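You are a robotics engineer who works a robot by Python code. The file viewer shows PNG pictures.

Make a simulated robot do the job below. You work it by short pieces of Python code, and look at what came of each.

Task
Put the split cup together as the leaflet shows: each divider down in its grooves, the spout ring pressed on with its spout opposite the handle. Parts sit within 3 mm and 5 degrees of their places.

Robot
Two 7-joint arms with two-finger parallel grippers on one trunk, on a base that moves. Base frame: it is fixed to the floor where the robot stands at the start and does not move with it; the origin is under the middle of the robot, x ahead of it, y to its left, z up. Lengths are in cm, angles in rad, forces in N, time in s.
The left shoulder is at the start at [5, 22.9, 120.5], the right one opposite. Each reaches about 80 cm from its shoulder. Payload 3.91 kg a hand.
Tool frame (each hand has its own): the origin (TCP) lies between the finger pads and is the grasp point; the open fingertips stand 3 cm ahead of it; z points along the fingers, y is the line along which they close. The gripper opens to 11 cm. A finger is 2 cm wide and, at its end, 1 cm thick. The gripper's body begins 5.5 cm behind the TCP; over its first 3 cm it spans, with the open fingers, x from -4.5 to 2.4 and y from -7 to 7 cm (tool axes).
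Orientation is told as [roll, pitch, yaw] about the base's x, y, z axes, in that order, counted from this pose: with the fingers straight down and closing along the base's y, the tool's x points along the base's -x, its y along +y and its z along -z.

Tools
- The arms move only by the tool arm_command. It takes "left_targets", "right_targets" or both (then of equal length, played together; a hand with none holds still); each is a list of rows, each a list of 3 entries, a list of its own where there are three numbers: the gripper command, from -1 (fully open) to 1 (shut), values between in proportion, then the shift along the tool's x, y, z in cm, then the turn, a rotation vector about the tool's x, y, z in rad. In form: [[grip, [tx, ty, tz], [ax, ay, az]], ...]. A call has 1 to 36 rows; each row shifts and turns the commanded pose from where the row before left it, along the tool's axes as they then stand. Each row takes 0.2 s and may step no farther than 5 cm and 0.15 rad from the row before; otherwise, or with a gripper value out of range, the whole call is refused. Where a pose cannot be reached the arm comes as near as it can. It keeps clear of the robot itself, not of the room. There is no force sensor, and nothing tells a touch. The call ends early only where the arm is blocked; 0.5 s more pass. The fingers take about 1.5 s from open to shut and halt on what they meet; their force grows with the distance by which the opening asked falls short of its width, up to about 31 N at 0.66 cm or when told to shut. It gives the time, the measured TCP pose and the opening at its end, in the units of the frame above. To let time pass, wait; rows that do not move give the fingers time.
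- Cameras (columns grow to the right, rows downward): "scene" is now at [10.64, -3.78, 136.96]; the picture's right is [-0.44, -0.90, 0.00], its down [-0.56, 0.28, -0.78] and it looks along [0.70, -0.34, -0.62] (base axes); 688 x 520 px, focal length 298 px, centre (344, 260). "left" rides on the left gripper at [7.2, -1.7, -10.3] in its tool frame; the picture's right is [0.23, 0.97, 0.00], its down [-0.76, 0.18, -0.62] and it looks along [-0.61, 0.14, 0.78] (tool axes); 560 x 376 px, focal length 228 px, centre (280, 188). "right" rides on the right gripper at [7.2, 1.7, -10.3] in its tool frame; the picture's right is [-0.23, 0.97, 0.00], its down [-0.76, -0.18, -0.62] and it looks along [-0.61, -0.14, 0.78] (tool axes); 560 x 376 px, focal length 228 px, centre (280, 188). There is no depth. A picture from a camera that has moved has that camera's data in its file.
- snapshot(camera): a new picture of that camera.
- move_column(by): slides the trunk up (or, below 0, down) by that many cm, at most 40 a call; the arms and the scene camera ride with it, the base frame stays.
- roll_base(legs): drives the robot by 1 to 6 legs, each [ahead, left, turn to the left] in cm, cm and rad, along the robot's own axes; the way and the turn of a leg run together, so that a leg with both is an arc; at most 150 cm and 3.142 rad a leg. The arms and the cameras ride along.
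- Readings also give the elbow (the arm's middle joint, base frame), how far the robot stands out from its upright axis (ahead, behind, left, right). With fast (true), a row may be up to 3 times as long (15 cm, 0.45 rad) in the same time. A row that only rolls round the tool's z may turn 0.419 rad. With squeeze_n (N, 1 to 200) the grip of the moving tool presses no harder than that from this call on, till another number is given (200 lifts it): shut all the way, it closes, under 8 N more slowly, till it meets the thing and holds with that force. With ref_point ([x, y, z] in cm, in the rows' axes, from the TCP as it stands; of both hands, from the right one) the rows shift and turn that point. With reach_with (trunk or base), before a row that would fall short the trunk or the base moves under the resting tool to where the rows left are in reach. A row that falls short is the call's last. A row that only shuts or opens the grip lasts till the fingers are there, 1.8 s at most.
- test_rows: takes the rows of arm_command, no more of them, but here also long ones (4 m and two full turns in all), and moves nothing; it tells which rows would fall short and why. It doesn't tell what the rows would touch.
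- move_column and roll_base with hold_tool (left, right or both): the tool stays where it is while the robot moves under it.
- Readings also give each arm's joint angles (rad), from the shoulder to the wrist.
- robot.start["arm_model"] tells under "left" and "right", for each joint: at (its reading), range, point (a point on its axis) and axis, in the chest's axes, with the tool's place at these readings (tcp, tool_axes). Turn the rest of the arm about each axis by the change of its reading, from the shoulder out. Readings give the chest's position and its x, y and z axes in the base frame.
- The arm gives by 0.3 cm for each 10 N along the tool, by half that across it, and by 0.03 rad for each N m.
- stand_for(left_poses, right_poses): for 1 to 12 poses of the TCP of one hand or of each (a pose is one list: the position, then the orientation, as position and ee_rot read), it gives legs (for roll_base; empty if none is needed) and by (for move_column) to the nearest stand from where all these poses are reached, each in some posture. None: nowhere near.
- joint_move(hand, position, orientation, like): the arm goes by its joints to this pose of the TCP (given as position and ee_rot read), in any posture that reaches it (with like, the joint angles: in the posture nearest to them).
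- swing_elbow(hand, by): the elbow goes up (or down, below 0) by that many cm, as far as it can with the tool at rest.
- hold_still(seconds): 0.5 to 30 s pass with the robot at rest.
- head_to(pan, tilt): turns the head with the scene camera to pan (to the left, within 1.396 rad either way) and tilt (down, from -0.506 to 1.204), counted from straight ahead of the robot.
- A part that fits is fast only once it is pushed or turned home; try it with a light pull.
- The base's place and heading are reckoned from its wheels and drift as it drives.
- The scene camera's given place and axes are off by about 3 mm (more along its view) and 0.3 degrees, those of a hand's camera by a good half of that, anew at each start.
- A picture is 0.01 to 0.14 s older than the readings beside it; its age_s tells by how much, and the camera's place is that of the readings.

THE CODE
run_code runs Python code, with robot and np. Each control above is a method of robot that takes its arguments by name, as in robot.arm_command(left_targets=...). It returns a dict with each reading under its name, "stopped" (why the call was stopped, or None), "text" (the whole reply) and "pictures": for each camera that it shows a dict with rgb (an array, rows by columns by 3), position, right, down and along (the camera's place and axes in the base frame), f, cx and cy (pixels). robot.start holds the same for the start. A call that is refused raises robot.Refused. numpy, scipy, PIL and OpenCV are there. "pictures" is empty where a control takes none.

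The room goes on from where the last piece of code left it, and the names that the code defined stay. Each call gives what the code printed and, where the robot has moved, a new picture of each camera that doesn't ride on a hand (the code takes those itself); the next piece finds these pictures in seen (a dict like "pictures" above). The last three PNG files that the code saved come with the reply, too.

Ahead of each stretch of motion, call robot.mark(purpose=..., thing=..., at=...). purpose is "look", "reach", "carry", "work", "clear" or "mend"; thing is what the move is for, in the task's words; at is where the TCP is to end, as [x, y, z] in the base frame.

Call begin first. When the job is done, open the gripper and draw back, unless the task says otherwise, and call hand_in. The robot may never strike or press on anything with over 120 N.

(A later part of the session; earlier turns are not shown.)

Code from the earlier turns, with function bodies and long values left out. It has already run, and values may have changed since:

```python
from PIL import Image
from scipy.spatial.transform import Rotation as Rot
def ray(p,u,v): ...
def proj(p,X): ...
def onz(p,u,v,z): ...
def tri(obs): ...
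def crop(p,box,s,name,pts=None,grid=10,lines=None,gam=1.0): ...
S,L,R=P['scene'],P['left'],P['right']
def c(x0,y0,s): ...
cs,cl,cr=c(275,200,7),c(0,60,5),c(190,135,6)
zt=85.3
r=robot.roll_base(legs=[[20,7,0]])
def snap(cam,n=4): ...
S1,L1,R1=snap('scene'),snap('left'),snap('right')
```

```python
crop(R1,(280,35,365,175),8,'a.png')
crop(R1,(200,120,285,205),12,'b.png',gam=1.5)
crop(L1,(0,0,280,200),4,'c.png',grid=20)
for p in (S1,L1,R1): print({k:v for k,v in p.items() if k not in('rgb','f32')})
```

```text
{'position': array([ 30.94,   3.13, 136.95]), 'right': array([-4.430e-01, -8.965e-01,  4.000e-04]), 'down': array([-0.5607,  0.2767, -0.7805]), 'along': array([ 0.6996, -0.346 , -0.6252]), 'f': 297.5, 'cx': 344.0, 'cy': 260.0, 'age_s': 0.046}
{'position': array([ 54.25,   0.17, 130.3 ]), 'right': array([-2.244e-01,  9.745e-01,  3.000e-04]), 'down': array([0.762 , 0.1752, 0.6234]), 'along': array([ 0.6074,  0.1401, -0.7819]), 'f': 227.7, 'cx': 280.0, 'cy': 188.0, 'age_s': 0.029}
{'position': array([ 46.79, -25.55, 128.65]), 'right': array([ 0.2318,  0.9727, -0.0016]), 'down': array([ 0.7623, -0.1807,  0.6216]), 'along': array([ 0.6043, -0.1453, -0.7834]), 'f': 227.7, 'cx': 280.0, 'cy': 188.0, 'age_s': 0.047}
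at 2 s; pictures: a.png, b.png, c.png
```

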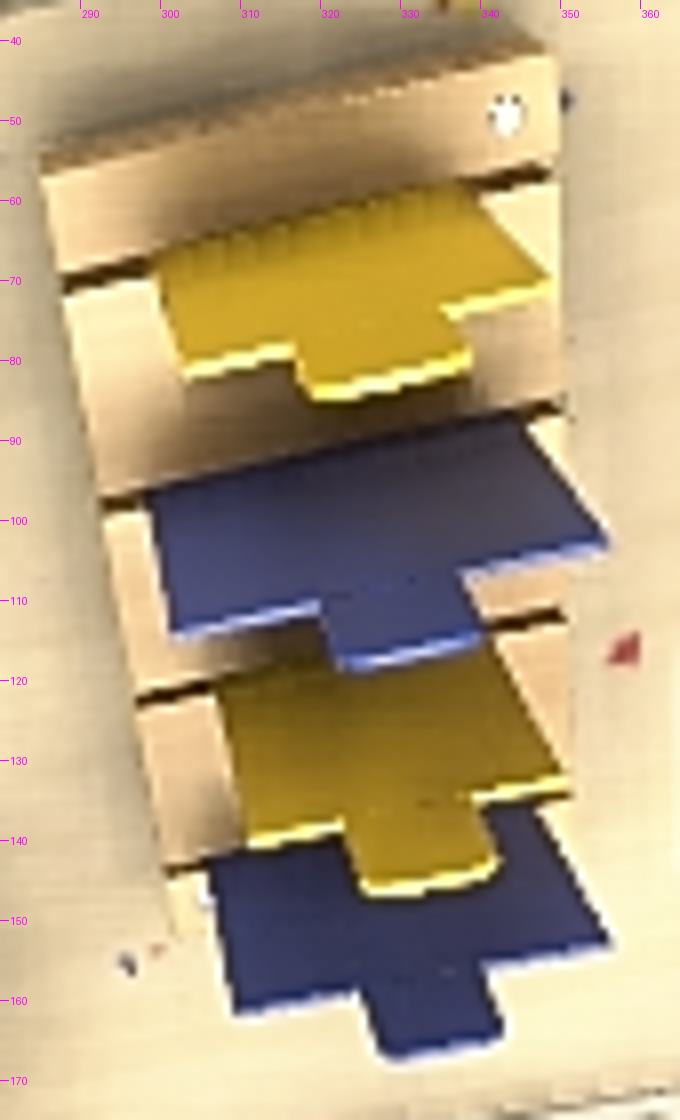

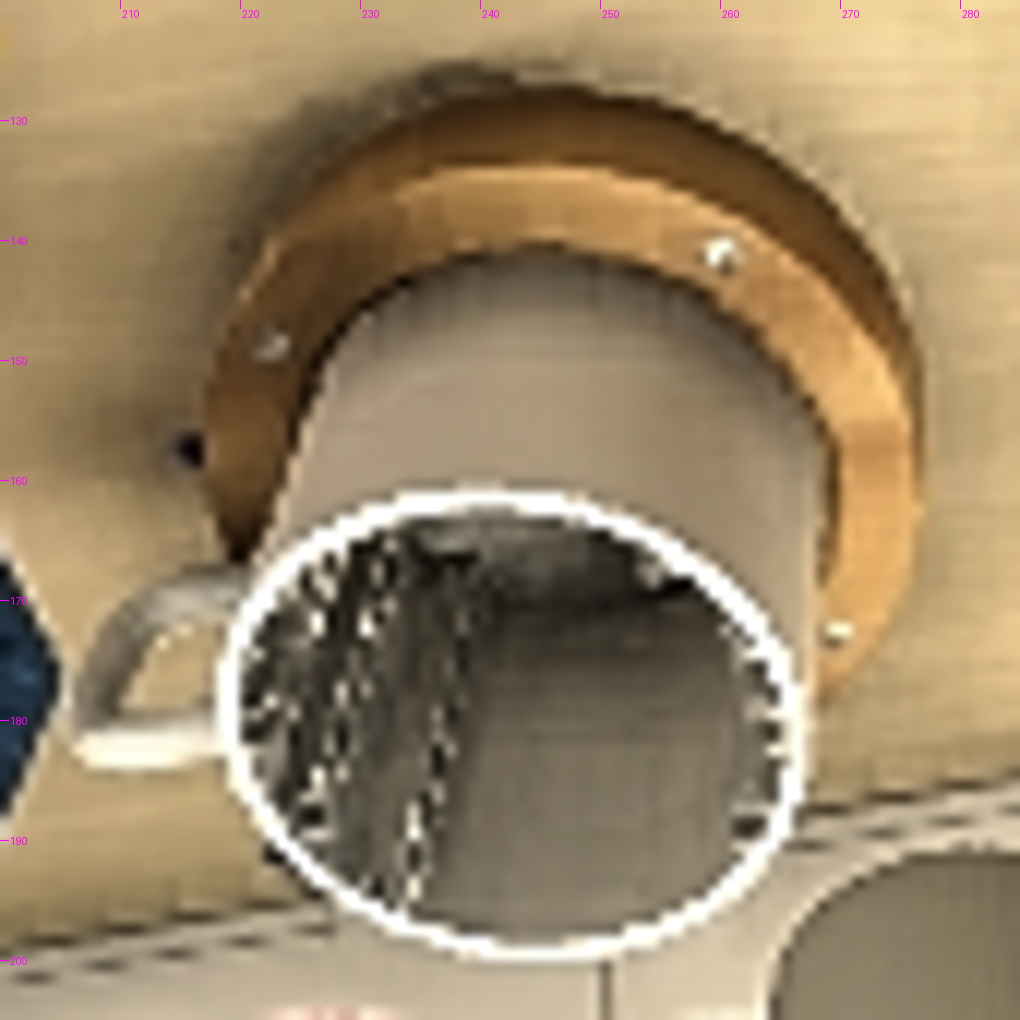

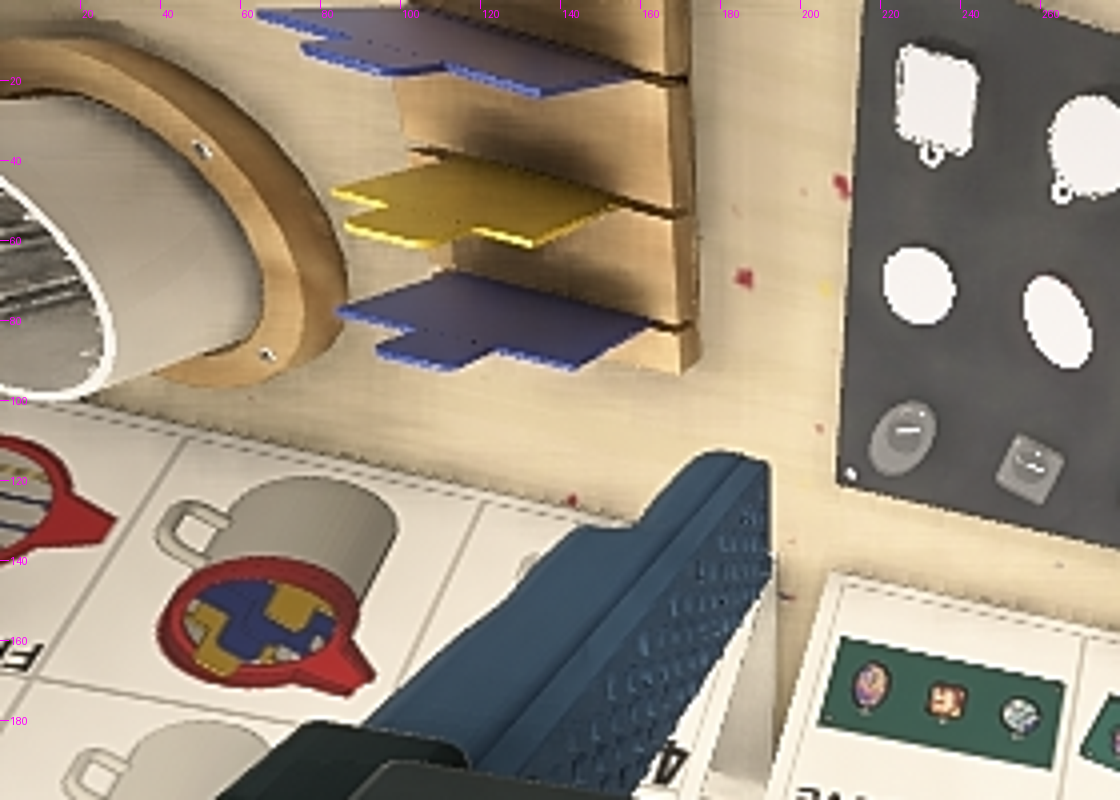

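```python
from scipy.optimize import least_squares
s1=c(330,235,6); r1a=c(280,35,8); r1b=c(200,120,12); r1c=c(130,0,4); l1=c(0,0,4)
views={'S0':(S,'S',0),'L0':(L,'L',0),'R0':(R,'R',0),'S1':(S1,'S',1),'L1':(L1,'L',1),'R1':(R1,'R',1)}
O={
'spotblue':dict(S0=cs(681,589),L0=cl(568,222),R0=cr(638,210),S1=s1(700,579),R1=r1c(437,355)),
'spotsmall':dict(S0=cs(846,493),L0=cl(351,219),R0=cr(444,286),S1=s1(836,468),R1=r1c(286,436)),
'spotrack':dict(S0=cs(182,808),L0=cl(1078,287),S1=s1(250,849)),
'spotred':dict(S0=cs(38,588),L0=cl(1089,535),S1=s1(50,580),R1=r1a(625,651),L1=l1(744,278)),
'spotred2':dict(S1=s1(113,283),R1=r1c(760,707),L1=l1(573,500)),
'screwrack':dict(S0=cs(225,742),L0=cl(1021,292),S1=s1(311,795),R1=r1a(506,116)),
'screw1':dict(S0=cs(529,394),R0=cr(718,430),S1=s1(518,363),R1=r1b(720,254),L1=l1(203,149)),
'screw2':dict(S0=cs(444,285),S1=s1(407,239),R1=r1b(838,632),L1=l1(267,354)),
'screw3':dict(L0=cl(409,431),S1=s1(686,302),R1=r1b(270,346)),
'y1R':dict(S0=cs(413,479),R0=cr(1001,297),S1=s1(515,526),R1=r1a(184,375)),
'y1L':dict(S0=cs(221,533),R0=cr(1183,267),S1=s1(331,598),R1=r1a(551,289)),
'b1R':dict(S0=cs(384,393),S1=s1(453,418),R1=r1a(171,636),L1=l1(257,14)),
'b1L':dict(S0=cs(150,455),L0=cl(963,520),R0=cr(1252,378),S1=s1(228,495),R1=r1a(610,541),L1=l1(539,93)),
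'y2R':dict(S0=cs(307,324),S1=s1(353,332),R1=r1a(248,843),L1=l1(331,192)),
'y2L':dict(S0=cs(131,369),L0=cl(940,610),S1=s1(183,387),R1=r1a(570,781),L1=l1(532,243)),
'b2R':dict(S0=cs(291,259),S1=s1(313,254),R1=r1a(234,1013),L1=l1(336,312)),
'b2L':dict(S0=cs(72,316),L0=cl(963,688),S1=s1(107,319),R1=r1a(612,941),L1=l1(574,367)),
'b1tab':dict(S1=s1(348,389),R1=r1a(411,652),L1=l1(345,61)),
'b2tab':dict(S1=s1(215,223),R1=r1a(446,1049),L1=l1(410,361)),
'y1tab':dict(S1=s1(436,493),R1=r1a(391,380),S0=cs(313,431),R0=cr(1137,341)),
'y2tab':dict(S1=s1(273,295),R1=r1a(430,883),L1=l1(390,237)),
'rackFR':dict(S0=cs(495,680),L0=cl(779,213),R0=cr(888,122),S1=s1(566,711),R1=r1a(42,177)),
}
def adj(p,e,base=None):
    M=np.stack([p['right'],p['down'],p['along']],1).astype(float)
    pos=p['position']+M@e[:3]; M=M@Rot.from_rotvec(e[3:6]).as_matrix()
    if base is not None:
        Rz=Rot.from_rotvec([0,0,base[2]]).as_matrix(); pos=Rz@pos+[base[0],base[1],0]; M=Rz@M
    q=dict(p); q.update(position=pos,right=M[:,0],down=M[:,1],along=M[:,2]); return q
names=list(O)
X0=np.array([tri([(views[k][0],*uv) for k,uv in O[n].items()])[0] for n in names])
def cams(x):
    E=dict(S=x[0:6],L=x[6:12],R=x[12:18]); out={}
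    for i,(k,(p,cn,st)) in enumerate(views.items()):
        out[k]=adj(p,E[cn]+x[21+6*i:27+6*i],x[18:21] if st==0 else None)
    return out
def res(x):
    C=cams(x); X=x[57:].reshape(-1,3); r=[]
    for n,Xi in zip(names,X):
        for k,uv in O[n].items(): r+=list((proj(C[k],Xi)-uv)/0.3)
    r+=list(x[0:6]/[.25,.25,.4,.004,.004,.004])+list(x[6:12]/[.12,.12,.2,.0025,.0025,.0025])+list(x[12:18]/[.12,.12,.2,.0025,.0025,.0025])+list(x[18:21]/[1,1,.02])
    r+=list(x[21:57]/np.tile([.07,.07,.07,.001,.001,.001],6))
    return np.array(r)
sol=least_squares(res,np.r_[np.zeros(57),X0.ravel()],loss='soft_l1')
np.set_printoptions(precision=3,suppress=True,linewidth=150)
print(sol.cost,sol.x[:21])
C=cams(sol.x); XX=dict(zip(names,sol.x[57:].reshape(-1,3)))
for n in names: print(n,XX[n],{k:np.round(proj(C[k],XX[n])-uv,1).tolist() for k,uv in O[n].items()})
for d in ['y1','b1','y2','b2']:
    v=XX[d+'L']-XX[d+'R']; print(d,np.linalg.norm(v),np.degrees(np.arctan2(v[0],v[1])),(XX[d+'L']+XX[d+'R'])/2)
```

```text
60.531188468895124 [ 0.684  0.326 -0.266 -0.     0.003 -0.005 -0.031  0.068 -0.002 -0.     0.001  0.001  0.054 -0.008  0.033 -0.001  0.001  0.     0.07   0.065 -0.002]
spotblue [ 56.534 -35.481  84.656] {'S0': [0.1, -0.1], 'L0': [0.1, -0.1], 'R0': [0.0, 0.1], 'S1': [0.2, 0.1], 'R1': [0.1, 0.1]}
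spotsmall [ 58.321 -43.813  84.717] {'S0': [-0.1, 0.1], 'L0': [0.1, -0.0], 'R0': [-0.1, 0.1], 'S1': [0.4, -0.1], 'R1': [0.1, 0.0]}
spotrack [ 54.704 -15.58   84.605] {'S0': [0.1, -0.1], 'L0': [0.0, -0.1], 'S1': [-0.1, 0.0]}
spotred [ 66.884 -14.411  84.589] {'S0': [0.1, -0.1], 'L0': [0.1, -0.4], 'S1': [-0.1, -0.1], 'R1': [0.0, 0.1], 'L1': [-0.0, -0.0]}
spotred2 [ 79.9   -23.57   84.421] {'S1': [-0.1, 0.2], 'R1': [0.0, 0.0], 'L1': [-0.1, 0.0]}
screwrack [ 54.122 -17.146  87.513] {'S0': [0.4, 0.1], 'L0': [0.1, 0.0], 'S1': [-0.2, -0.3], 'R1': [-0.0, -0.2]}
screw1 [ 66.151 -34.133  87.452] {'S0': [0.1, -0.2], 'R0': [-0.1, 0.1], 'S1': [0.3, 0.2], 'R1': [0.3, -0.3], 'L1': [0.0, 0.2]}
screw2 [ 73.97  -34.231  87.553] {'S0': [0.2, -0.0], 'S1': [-0.1, 0.2], 'R1': [0.1, 0.2], 'L1': [-0.0, -0.0]}
screw3 [ 65.928 -42.018  87.682] {'L0': [-0.0, 0.0], 'S1': [-0.3, -0.1], 'R1': [-0.1, -0.1]}
y1R [ 55.412 -24.329  94.852] {'S0': [-0.1, 0.0], 'R0': [0.1, 0.1], 'S1': [-0.3, -0.1], 'R1': [-0.3, -0.2]}
y1L [ 55.583 -18.062  94.841] {'S0': [0.1, 0.2], 'R0': [4.5, -0.4], 'S1': [0.1, -0.2], 'R1': [-0.1, 0.3]}
b1R [ 59.918 -25.341  94.773] {'S0': [-0.1, -0.0], 'S1': [-0.1, -0.4], 'R1': [-0.2, -0.1], 'L1': [0.1, -0.1]}
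b1L [ 60.02  -17.223  95.004] {'S0': [-0.5, -0.2], 'L0': [-0.0, 0.4], 'R0': [-3.7, -1.3], 'S1': [0.2, 0.0], 'R1': [0.2, 0.3], 'L1': [0.1, -0.2]}
y2R [ 64.486 -24.535  94.823] {'S0': [0.1, 0.0], 'S1': [-0.1, -0.1], 'R1': [-0.0, -0.1], 'L1': [-0.0, 0.0]}
y2L [ 64.548 -18.162  94.966] {'S0': [-0.3, -0.0], 'L0': [-0.1, 0.4], 'S1': [0.2, 0.1], 'R1': [-0.1, -0.1], 'L1': [0.1, 0.0]}
b2R [ 68.476 -25.476  94.788] {'S0': [-0.2, 0.0], 'S1': [-0.1, -0.4], 'R1': [-0.2, 0.1], 'L1': [0.1, -0.2]}
b2L [ 68.582 -17.407  94.783] {'S0': [-0.2, -0.1], 'L0': [-0.2, 0.0], 'S1': [-0.0, 0.2], 'R1': [-0.1, 0.1], 'L1': [0.1, -0.1]}
b1tab [ 60.108 -21.28   97.572] {'S1': [0.3, 0.4], 'R1': [0.2, -0.1], 'L1': [-0.1, 0.2]}
b2tab [ 68.481 -21.407  97.674] {'S1': [0.2, -0.0], 'R1': [0.0, 0.1], 'L1': [0.1, -0.1]}
y1tab [ 55.546 -21.201  97.756] {'S1': [0.1, 0.1], 'R1': [0.2, 0.0], 'S0': [0.2, 0.1], 'R0': [-0.1, 0.3]}
y2tab [ 64.737 -21.348  97.419] {'S1': [-0.2, 0.6], 'R1': [0.1, -0.3], 'L1': [-0.5, 0.4]}
rackFR [ 53.128 -26.142  87.232] {'S0': [-0.0, 0.0], 'L0': [-0.1, -0.3], 'R0': [0.1, 0.0], 'S1': [-0.1, 0.0], 'R1': [0.0, 0.1]}
y1 6.268867445760576 1.5649917022290432 [ 55.498 -21.196  94.846]
b1 8.122369159335465 0.722944624292232 [ 59.969 -21.282  94.888]
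y2 6.375378127731773 0.5531844418200956 [ 64.517 -21.348  94.894]
b2 8.070092557434 0.7561070219263433 [ 68.529 -21.442  94.786]
at 2 s; pictures: none, as the robot has not moved
```

```python
from scipy.ndimage import map_coordinates
def samp(p,uv,ch=None):
    im=p['f32'] if 'f32' in p else p['rgb'].astype(np.float32)
    uv=np.asarray(uv)
    f=lambda a: map_coordinates(a,[uv[...,1]-.5,uv[...,0]-.5],order=1,mode='nearest')
    if ch is None: return np.stack([f(im[...,i]) for i in range(3)],-1)
    return f(im[...,ch])
def circ(cx,cy,z,r,n=120,a0=0,a1=2*np.pi):
    a=np.linspace(a0,a1,n); return np.stack([cx+r*np.cos(a),cy+r*np.sin(a),z+0*a],1)
from scipy.optimize import minimize
def cost(x):
    t=0
    for k in ['S1','R1','S0','L1']:
        uv=proj(C[k],circ(*x)); ok=(uv[:,0]>1)
        t-=samp(C[k],uv[ok],2).mean()
    return t
best=min((minimize(cost,[70,-38.1,z,4.3],method='Nelder-Mead',options=dict(initial_simplex=np.array([70,-38.1,z,4.3])+np.vstack([np.zeros(4),0.2*np.eye(4)]))) for z in (94.5,95,95.5)),key=lambda s:s.fun)
print(best.x,best.fun)
cup=best.x
def topview(p,cx,cy,z,half,s=80,name=None,gam=1.0):
    # picture up = +x, picture left = +y
    n=int(2*half*s); g=(np.arange(n)+.5)/s-half
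    Y,X=np.meshgrid(cy-g,cx-g)
    im=samp(p,proj(p,np.stack([X,Y,z+0*X],-1)))
    im=(255*(np.clip(im,0,255)/255)**gam).astype(np.uint8)
    if name: Image.fromarray(im).save(name)
    return im
Image.fromarray(np.hstack([topview(C[k],cup[0],cup[1],cup[2],8,40) for k in ('R1','S1')])).save('a.png')
for n,uv in dict(s1R=r1a(62,287),s1L=r1a(550,173),s2R=r1a(101,505),s2L=r1a(560,408),s3R=r1a(137,700),s3L=r1a(563,614),s4R=r1a(165,870)).items(): print(n,onz(C['R1'],*uv,87.3))
for n,uv in dict(s2L=l1(686,80),s3L=l1(683,214),s4L=l1(682,329)).items(): print(n,onz(C['L1'],*uv,87.3))
Image.fromarray(np.hstack([topview(C[k],61,-52,86.2,9,35) for k in ('R1','S1')])).save('b.png')
```

```text
[ 70.023 -38.175  94.602   4.388] -906.2529907226562
s1R [ 55.129 -26.172  87.3  ]
s1L [ 55.367 -16.312  87.3  ]
s2R [ 59.59  -26.256  87.3  ]
s2L [ 59.885 -16.32   87.3  ]
s3R [ 64.172 -26.317  87.3  ]
s3L [ 64.417 -16.456  87.3  ]
s4R [ 68.699 -26.46   87.3  ]
s2L [ 59.609 -15.513  87.3  ]
s3L [ 64.25  -15.923  87.3  ]
s4L [ 68.851 -16.263  87.3  ]
at 2 s; pictures: a.png, b.png
```

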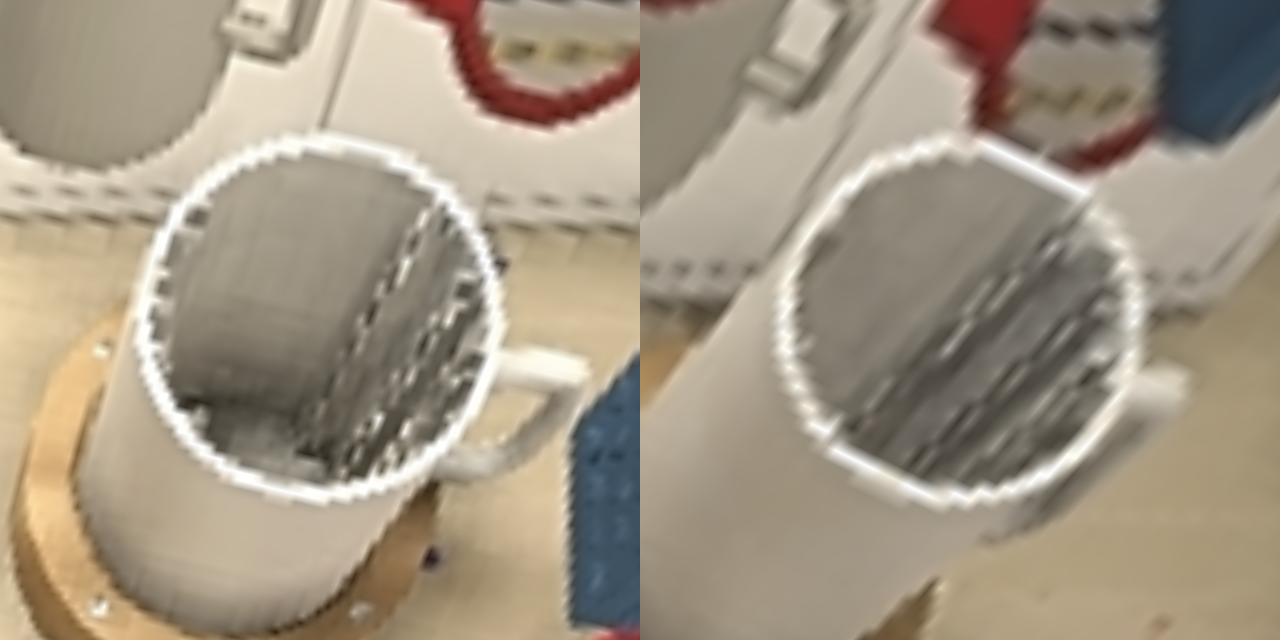

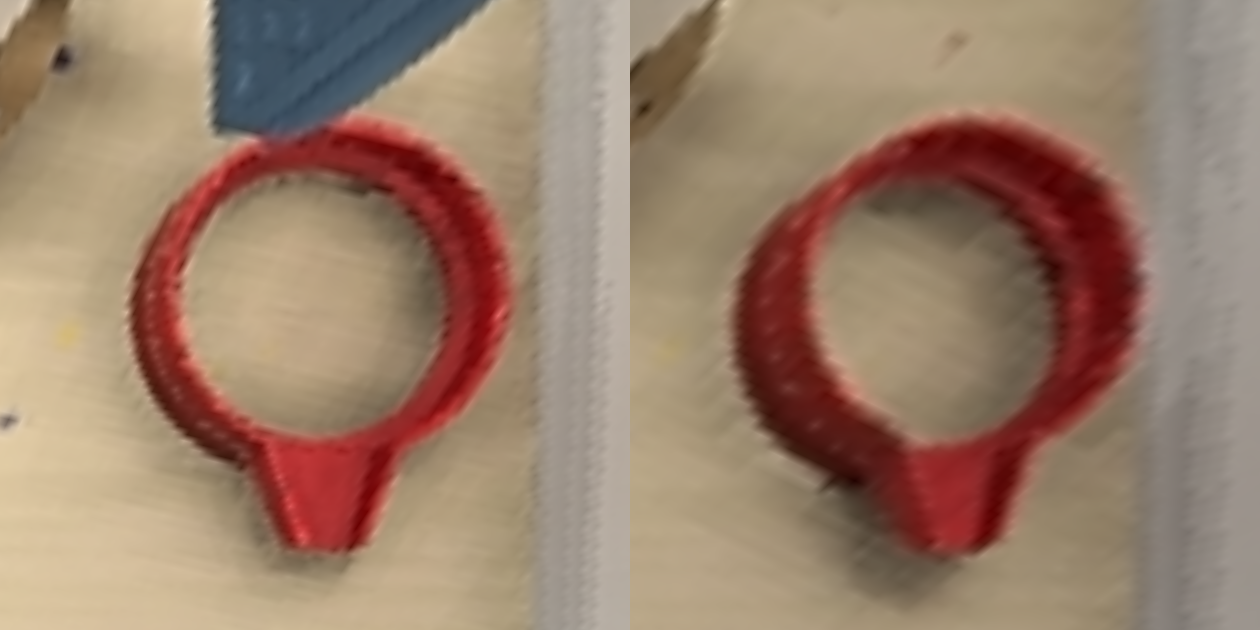

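```python
R0=np.diag([-1.,1,-1])
def Rof(rpy): return Rot.from_euler('xyz',rpy).as_matrix()@R0
def rpyof(M): return Rot.from_matrix(M@R0).as_euler('xyz')
def g_of(w): return float(np.clip(1-2*w/11,-1,1))
cmd=dict(p=np.array([54.2,-27.23,118.25]),R=Rof([0,0,-0.003]),g=-1.0)
LOG=[]
def mkrows(poses,grips):
    p,M=cmd['p'].copy(),cmd['R'].copy(); rows=[]
    for (q,N),g in zip(poses,grips):
        rows.append([float(g),(M.T@(q-p)).tolist(),Rot.from_matrix(M.T@N).as_rotvec().tolist()]); p,M=q,N
    return rows
def ease(n):
    t=np.arange(1,n+1)/n; return 0.5*t+0.5*(3*t**2-2*t**3)
def bez(pts,t):
    pts=[np.array(q,float) for q in pts]
    while len(pts)>1: pts=[a+(b-a)*t for a,b in zip(pts[:-1],pts[1:])]
    return pts[0]
def path(ctrl,N,n,p0=None,M0=None,rt=(0,1),lin=False):
    p0=cmd['p'] if p0 is None else p0; M0=cmd['R'] if M0 is None else M0
    N=M0 if N is None else N
    rv=Rot.from_matrix(M0.T@N).as_rotvec(); ts=np.arange(1,n+1)/n if lin else ease(n)
    return [(bez([p0]+list(ctrl),t),M0@Rot.from_rotvec(rv*np.clip((t-rt[0])/(rt[1]-rt[0]),0,1)).as_matrix()) for t in ts]
def play(poses,grips=None,test=False,**kw):
    if grips is None: grips=cmd['g']
    if np.isscalar(grips): grips=[grips]*len(poses)
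    rows=mkrows(poses,grips)
    if test:
        print('max step',max(np.linalg.norm(r[1]) for r in rows),max(np.linalg.norm(r[2]) for r in rows)); print(robot.test_rows(right_targets=rows)['text']); return
    r=robot.arm_command(right_targets=rows,**kw)
    cmd.update(p=poses[-1][0].copy(),R=poses[-1][1].copy(),g=grips[-1])
    e=np.array(r['right_position'])-cmd['p']; er=Rot.from_matrix(Rof(r['right_ee_rot'])@cmd['R'].T).as_rotvec()
    LOG.append((cmd['p'].copy(),e,er))
    print('t',r['t'],'stopped',r['stopped'],'cmd',cmd['p'],rpyof(cmd['R']),'err',e,er,'open',r['right_opening'],'elbow',r['right_elbow'],'chest',r['chest position'],'q',r['right_joint angles'])
    return r
yr=np.radians(-91.0)
ps=path([[62,-24,116],[68.65,-21.7,112],[68.65,-21.7,103.6]],Rof([0,0,yr]),14)
play(ps,g_of(3),test=True)
```

```text
max step 2.0034776107056262 0.14096242970583853
every row is in reach
at 2 s; pictures: scene
```

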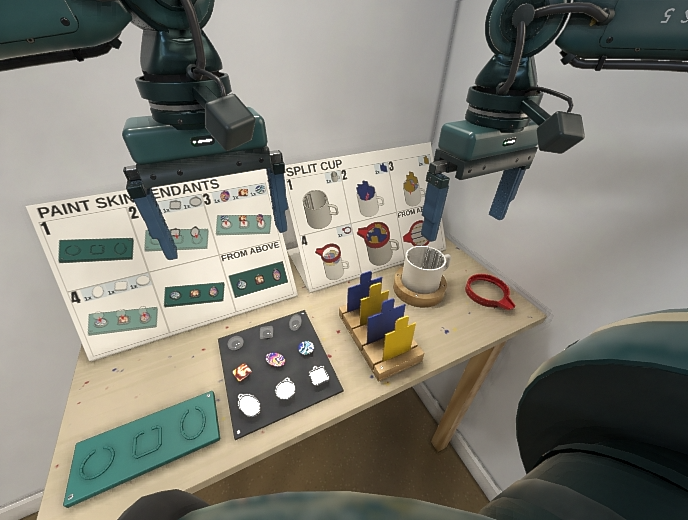

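```python
robot.mark(purpose="reach",thing="first blue divider",at=[68.65,-21.7,98.7])
r=play(ps,list(np.linspace(-0.85,g_of(3),10))+[g_of(3)]*4)
R2=snap('right');S2=snap('scene')
print({k:v for k,v in R2.items() if k not in('rgb','f32')})
crop(R2,(130,0,430,240),4,'a.png',grid=20)
crop(S2,(320,180,470,330),7,'b.png')
```

```text
t 5.1 stopped None cmd [ 68.65 -21.7  103.6 ] [ 0.     0.    -1.588] err [-0.11  0.13 -0.04] [-0.001  0.001 -0.002] open 3.03 elbow [44.75, -35.05, 135.43] chest [20.34, 6.9, 120.46] q [-0.853, 2.452, 0.574, 1.677, -1.026, 1.096, -0.979]
{'position': array([ 70.31, -14.45, 113.88]), 'right': array([ 0.969, -0.246,  0.003]), 'down': array([-0.194, -0.756,  0.625]), 'along': array([-0.151, -0.606, -0.781]), 'f': 227.7, 'cx': 280.0, 'cy': 188.0, 'age_s': 0.041}
at 5 s; pictures: scene, a.png, b.png
```

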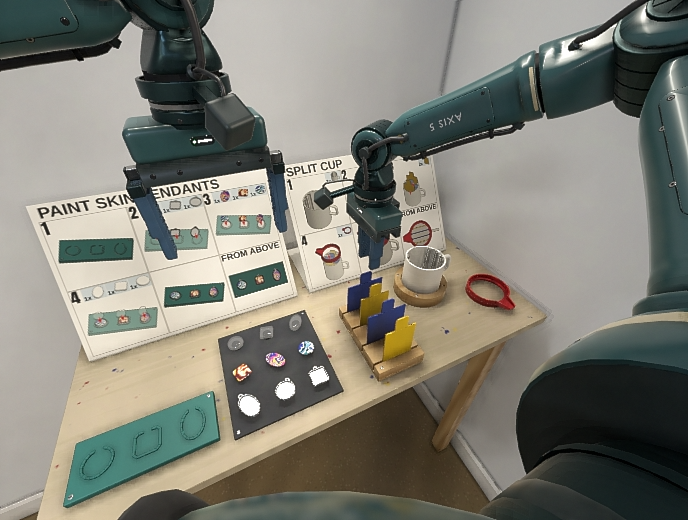

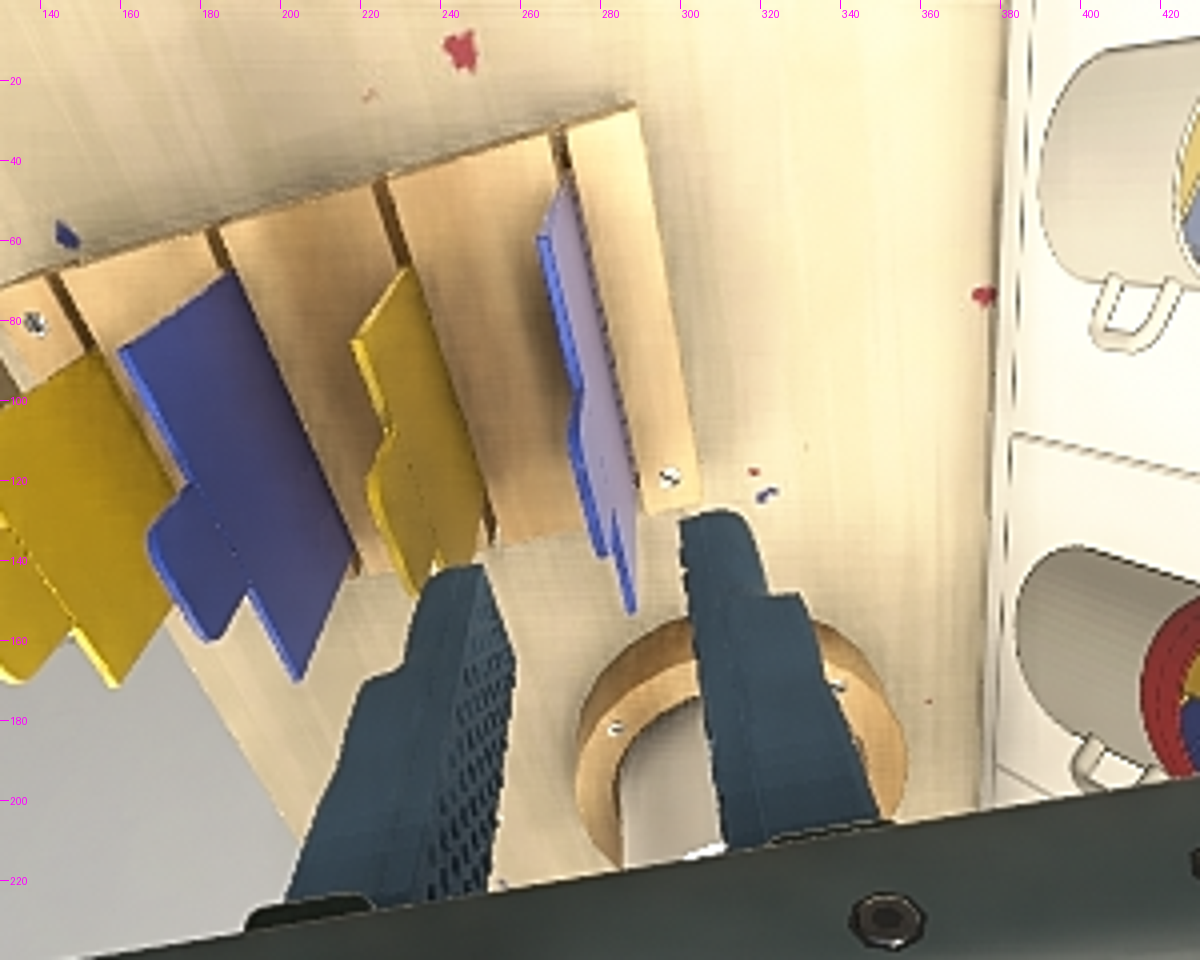

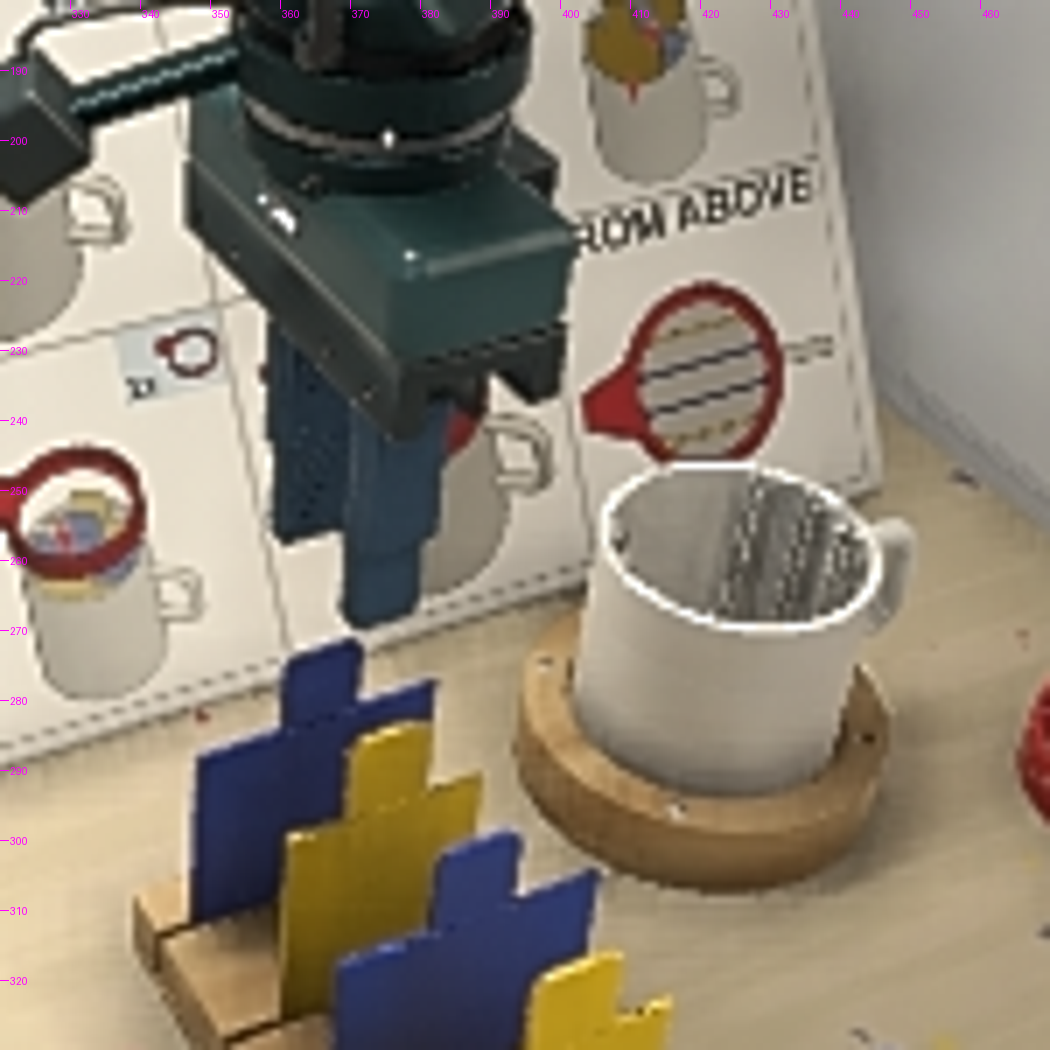

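```python
crop(R2,(205,20,335,170),8,'a.png')
crop(R2,(120,45,240,180),8,'b.png')
crop(R2,(225,120,345,215),10,'c.png',gam=0.6)
```

```text
at 5 s; pictures: a.png, b.png, c.png
```

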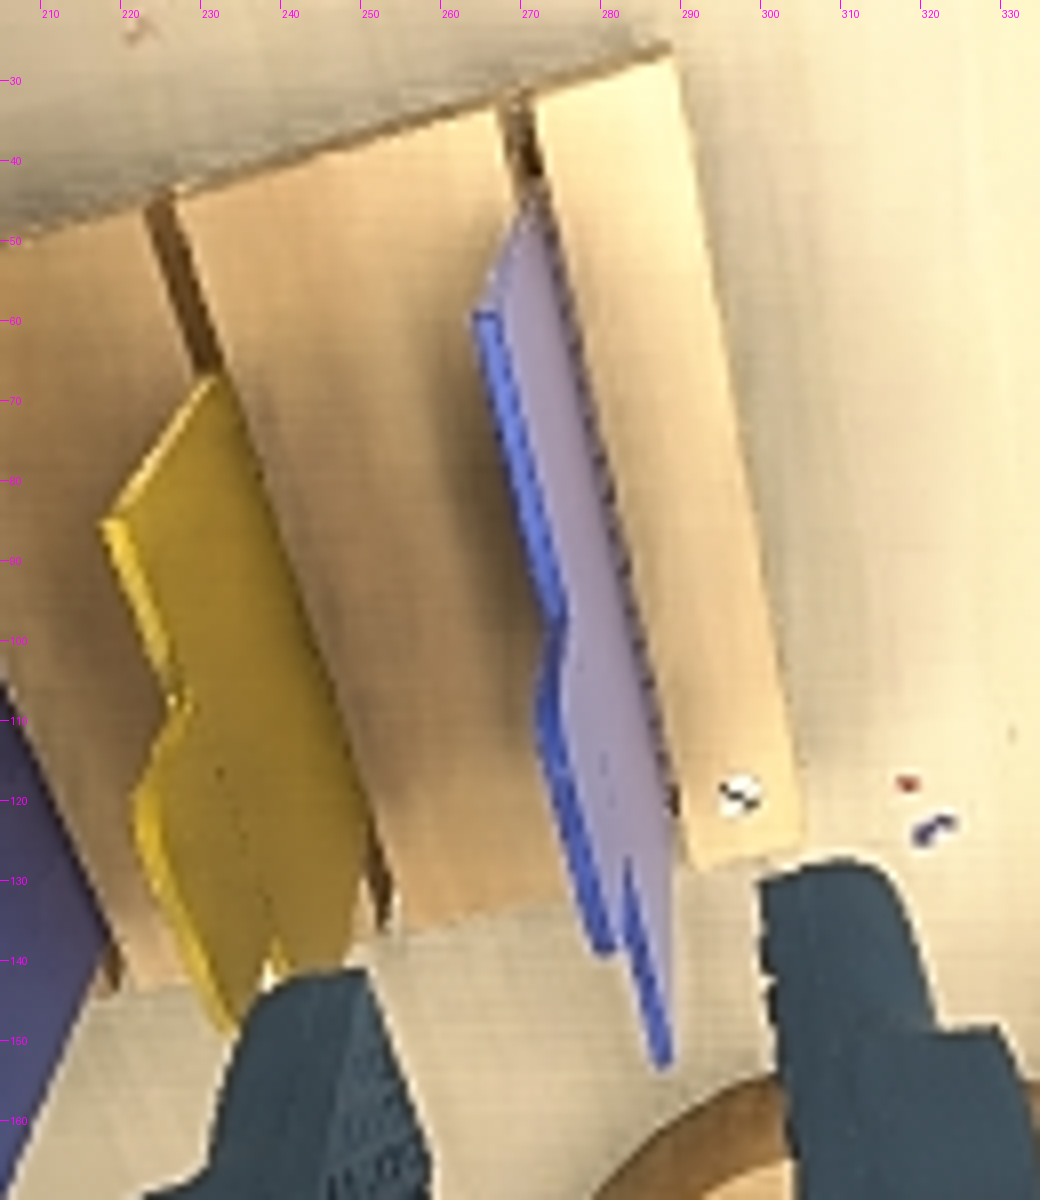

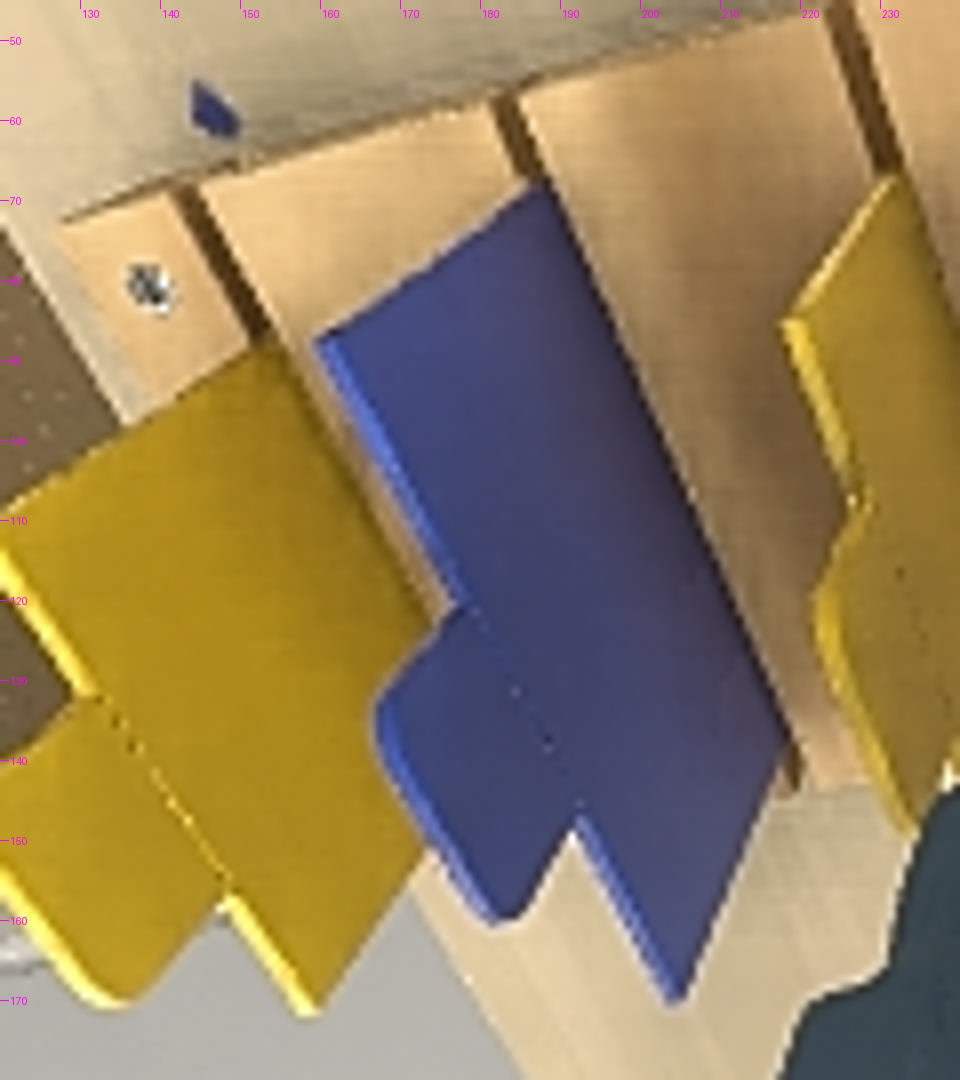

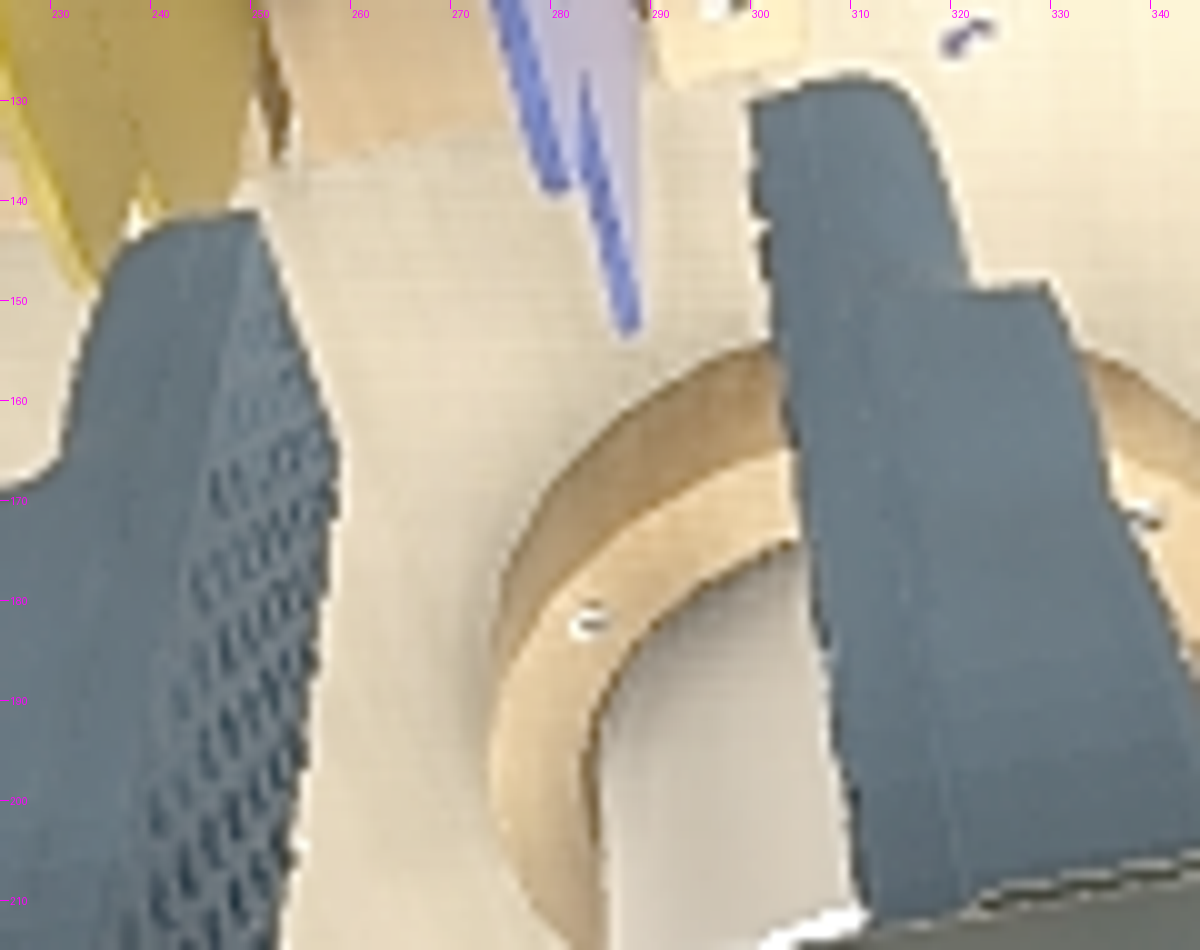

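```python
r2a=c(205,20,8); r2b=c(120,45,8); r2c=c(225,120,10); r2d=c(130,0,4)
Mc=np.array([[-0.2271,0.9738,0],[-0.761,-0.1775,-0.624],[-0.6078,-0.1417,0.7814]]).T
Mc=Rot.from_matrix(Mc).as_matrix(); pc=np.array([7.2,1.7,-10.3])
toolcam0=dict(position=pc,right=Mc[:,0],down=Mc[:,1],along=Mc[:,2],f=227.7,cx=280.,cy=188.)
print(proj(toolcam0,[[1,-1.515,3],[1,1.515,3],[-1,-1.515,3],[1,-5.5,3],[1,5.5,3],[-1,-5.5,3],[-1,5.5,3]]))
crop(R1,(170,100,400,190),6,'a.png',gam=0.7)
views['R2']=(R2,'R',1)
del O['y1L']['R0'], O['b1L']['R0']
for n,uv in dict(spotrack=r2b(214,111),spotred=r2d(461,50),spotred2=r2d(984,295),screwrack=r2b(149,286),screw1=r2c(588,622),screw2=r2c(1143,516),y1R=r2b(308,1016),b1R=r2b(677,1002),b1L=r2b(325,338),y2L=r2a(112,520),b2L=r2a(484,314),b2R=r2a(662,1068)).items(): O[n]['R2']=uv
FT=[]
def BA(fix=None):
    global C,XX,sol,E
    names=list(O); nv=len(views); K=21+6*nv
    X0=np.array([tri([(views[k][0],*uv) for k,uv in O[n].items()])[0] for n in names])
    def cams(x):
        E=dict(S=x[0:6],L=x[6:12],R=x[12:18]); out={}
        for i,(k,(p,cn,st)) in enumerate(views.items()):
            out[k]=adj(p,E[cn]+x[21+6*i:27+6*i],x[18:21] if st==0 else None)
        return out
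    def res(x):
        C=cams(x); X=x[K:].reshape(-1,3); r=[]
        for n,Xi in zip(names,X):
            for k,uv in O[n].items(): r+=list((proj(C[k],Xi)-uv)/0.3)
        tc=adj(toolcam0,x[12:18])
        for Xt,uv in FT: r+=list((proj(tc,Xt)-uv)/0.7)
        r+=list(x[0:6]/[.25,.25,.4,.004,.004,.004])+list(x[6:12]/[.12,.12,.2,.0025,.0025,.0025])+list(x[12:18]/[.12,.12,.2,.0025,.0025,.0025])+list(x[18:21]/[1,1,.02])
        r+=list(x[21:K]/np.tile([.07,.07,.07,.001,.001,.001],nv))
        return np.array(r)
    sol=least_squares(res,np.r_[np.zeros(K),X0.ravel()],loss='soft_l1')
    C=cams(sol.x); XX=dict(zip(names,sol.x[K:].reshape(-1,3))); E=dict(S=sol.x[:6],R=sol.x[12:18])
    print(sol.cost,sol.x[:6],sol.x[12:18]*[1,1,1,100,100,100])
    for i,k in enumerate(views): print(k,sol.x[21+6*i:27+6*i])
    for n in names: print(n,XX[n],{k:np.round(proj(C[k],XX[n])-uv,1).tolist() for k,uv in O[n].items() if np.abs(proj(C[k],XX[n])-uv).max()>0.35})
BA()
print(proj(adj(toolcam0,E['R']),[[1,-1.515,3],[1,1.515,3],[-1,-1.515,3]]))
```

```text
[[253.154 141.092]
 [299.703 131.041]
 [261.748 166.583]
 [195.943 153.445]
 [365.391 116.857]
 [208.482 177.142]
 [365.366 146.041]]
35.54713195806633 [ 0.652  0.378 -0.14   0.002  0.003 -0.006] [ 0.048  0.048  0.152 -0.192  0.315  0.01 ]
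S0 [-0.004 -0.012 -0.011  0.001 -0.    -0.   ]
L0 [-0.003 -0.004 -0.013  0.     0.     0.   ]
R0 [ 0.003  0.021 -0.01  -0.     0.     0.   ]
S1 [ 0.024  0.03   0.007 -0.     0.    -0.   ]
L1 [-0.003  0.038  0.022 -0.    -0.    -0.   ]
R1 [ 0.026 -0.005 -0.006 -0.     0.     0.   ]
R2 [-0.012  0.001  0.035  0.     0.    -0.001]
spotblue [ 56.639 -35.369  84.86 ] {}
spotsmall [ 58.412 -43.637  84.957] {}
spotrack [ 54.828 -15.576  84.702] {}
spotred [ 66.931 -14.371  84.771] {}
spotred2 [ 79.843 -23.468  84.691] {}
screwrack [ 54.263 -17.102  87.555] {'S1': [-0.5, -0.2]}
screw1 [ 66.171 -33.991  87.714] {}
screw2 [ 74.026 -34.138  87.733] {'R1': [0.0, 0.4]}
screw3 [ 65.96  -41.83   87.925] {}
y1R [ 55.5   -24.277  94.992] {}
y1L [ 55.664 -18.019  94.936] {}
b1R [ 59.994 -25.271  94.902] {'S1': [-0.2, -0.4]}
b1L [ 60.156 -17.225  94.966] {'S0': [-0.4, 0.1]}
y2R [ 64.558 -24.479  94.939] {}
y2L [ 64.655 -18.157  95.014] {'R1': [-0.4, -0.0]}
b2R [ 68.474 -25.386  94.979] {'S1': [0.0, -0.4], 'L1': [-0.1, -0.5]}
b2L [ 68.634 -17.37   94.9  ] {}
b1tab [ 60.199 -21.247  97.647] {'S1': [0.3, 0.4]}
b2tab [ 68.546 -21.364  97.768] {}
y1tab [ 55.651 -21.167  97.842] {}
y2tab [ 64.814 -21.308  97.503] {'S1': [-0.1, 0.6], 'L1': [-0.5, 0.4]}
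rackFR [ 53.25  -26.087  87.379] {}
[[251.37  139.375]
 [298.419 129.197]
 [260.145 165.237]]
at 5 s; pictures: a.png
```

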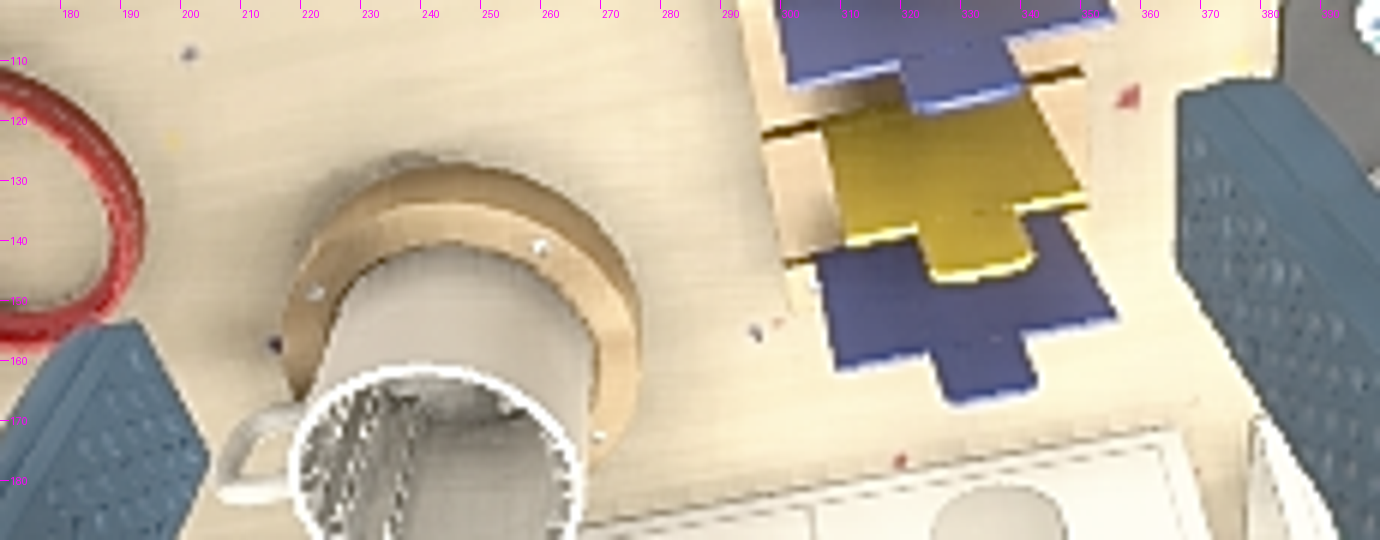

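```python
FT=[([1,-1.59,3],(250.6,141.0)),([1,1.59,3],(300,130.2)),([-1,-1.59,3],(259,165)),([1,-5.58,3],(192.7,153.4)),([1,5.58,3],(366,115.7)),([-1,-5.58,3],(205,176.5)),([-1,5.58,3],(366,145))]
BA()
zr=87.45
for n,uv in dict(s4La=r2a(497,105),s4Lb=r2a(532,95),s3La=r2a(143,205),s3Lb=r2a(174,197),s3R=r2a(384,930),s2La=r2b(491,103),s2Lb=r2b(517,95),s2R=r2b(793,790),s1La=r2b(168,195),s1Lb=r2b(196,187),cornerBL=r2a(676,58),cornerBR=r2a(806,843)).items(): print(n,onz(C['R2'],*uv,zr))
print('thick',onz(C['R2'],*r2a(476,340),94.95),onz(C['R2'],*r2a(500,335),94.95))
print('tab base',onz(C['R2'],*r2b(457,604),94.95),onz(C['R2'],*r2b(580,822),94.95))
tc=adj(toolcam0,E['R'])
def onplane(p,uv,n,d0):
    o,d=ray(p,*uv); n=np.array(n,float); return o+d*(d0-o@n)/(d@n)
for uv in [r2c(905,85),r2c(968,288),r2c(1048,285),r2c(1115,500),r2c(110,255),r2c(62,460)]: print('finger',onplane(tc,uv,[1,0,0],1.0))
```

```text
37.909833616101196 [ 0.644  0.427 -0.194  0.002  0.003 -0.006] [ 0.039 -0.007  0.131 -0.205  0.34   0.001]
S0 [-0.003 -0.011 -0.011  0.001 -0.    -0.   ]
L0 [ 0.    -0.005 -0.014  0.     0.     0.   ]
R0 [ 0.002  0.026 -0.01  -0.     0.     0.   ]
S1 [ 0.022  0.03   0.006 -0.     0.    -0.   ]
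L1 [ 0.006  0.038  0.022 -0.    -0.    -0.   ]
R1 [ 0.033  0.004 -0.002 -0.     0.     0.001]
R2 [-0.018  0.009  0.057  0.     0.    -0.001]
spotblue [ 56.621 -35.366  84.785] {}
spotsmall [ 58.399 -43.646  84.88 ] {}
spotrack [ 54.803 -15.548  84.633] {}
spotred [ 66.921 -14.338  84.702] {}
spotred2 [ 79.854 -23.445  84.62 ] {}
screwrack [ 54.237 -17.075  87.489] {'S1': [-0.5, -0.2]}
screw1 [ 66.165 -33.985  87.645] {'R2': [0.1, -0.4]}
screw2 [ 74.03  -34.132  87.664] {'R1': [0.0, 0.4]}
screw3 [ 65.959 -41.838  87.848] {}
y1R [ 55.475 -24.26   94.935] {}
y1L [ 55.638 -17.994  94.88 ] {}
b1R [ 59.976 -25.255  94.846] {'S1': [-0.2, -0.4]}
b1L [ 60.137 -17.197  94.911] {'S0': [-0.4, 0.1], 'R1': [-0.2, 0.4], 'L1': [0.4, 0.1]}
y2R [ 64.546 -24.461  94.881] {}
y2L [ 64.642 -18.129  94.959] {'R1': [-0.4, -0.0]}
b2R [ 68.468 -25.369  94.921] {'S1': [0.0, -0.4], 'L1': [-0.1, -0.5]}
b2L [ 68.627 -17.34   94.843] {}
b1tab [ 60.18  -21.226  97.593] {'S1': [0.3, 0.4]}
b2tab [ 68.538 -21.341  97.716] {}
y1tab [ 55.624 -21.146  97.789] {}
y2tab [ 64.802 -21.286  97.45 ] {'S1': [-0.1, 0.6], 'L1': [-0.5, 0.4]}
rackFR [ 53.224 -26.072  87.311] {}
s4La [ 68.744 -16.346  87.45 ]
s4Lb [ 69.176 -16.353  87.45 ]
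s3La [ 64.237 -16.266  87.45 ]
s3Lb [ 64.639 -16.281  87.45 ]
s3R [ 64.059 -26.206  87.45 ]
s2La [ 59.747 -16.229  87.45 ]
s2Lb [ 60.11  -16.229  87.45 ]
s2R [ 59.536 -26.131  87.45 ]
s1La [ 55.15  -16.156  87.45 ]
s1Lb [ 55.559 -16.162  87.45 ]
cornerBL [ 70.922 -16.419  87.45 ]
cornerBR [ 70.712 -26.417  87.45 ]
thick [ 68.506 -17.51   94.95 ] [ 68.73  -17.525  94.95 ]
tab base [ 60.034 -19.91   94.95 ] [ 60.06  -22.609  94.95 ]
finger [1.    2.535 2.724]
finger [1.    2.55  0.233]
finger [1.    2.939 0.105]
finger [ 1.     2.902 -1.824]
finger [ 1.    -2.513  2.729]
finger [ 1.    -2.418  0.341]
at 5 s; pictures: none, as the robot has not moved
```

```python
yr=np.radians(-91.2)
ps=path([[68.83,-21.62,101.5],[68.83,-21.62,98.6]],Rof([0,0,yr]),5)
ps+= [ps[-1]]
r=play(ps,list(np.linspace(g_of(2.7),g_of(1.5),5))+[1.0])
R3=snap('right')
print({k:v for k,v in R3.items() if k not in('rgb','f32')})
crop(R3,(160,20,380,230),5,'a.png',grid=20)
```

```text
t 7.4 stopped None cmd [ 68.83 -21.62  98.6 ] [ 0.     0.    -1.592] err [ 0.04 -0.03 -0.05] [-0.001 -0.001  0.002] open 0.13 elbow [46.53, -34.39, 133.3] chest [20.34, 6.91, 120.46] q [-0.958, 2.477, 0.548, 1.667, -1.072, 0.983, -0.956]
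{'position': array([ 70.6 , -14.53, 108.9 ]), 'right': array([ 0.969, -0.246,  0.002]), 'down': array([-0.193, -0.756,  0.625]), 'along': array([-0.152, -0.607, -0.78 ]), 'f': 227.7, 'cx': 280.0, 'cy': 188.0, 'age_s': 0.041}
at 7 s; pictures: scene, a.png
```

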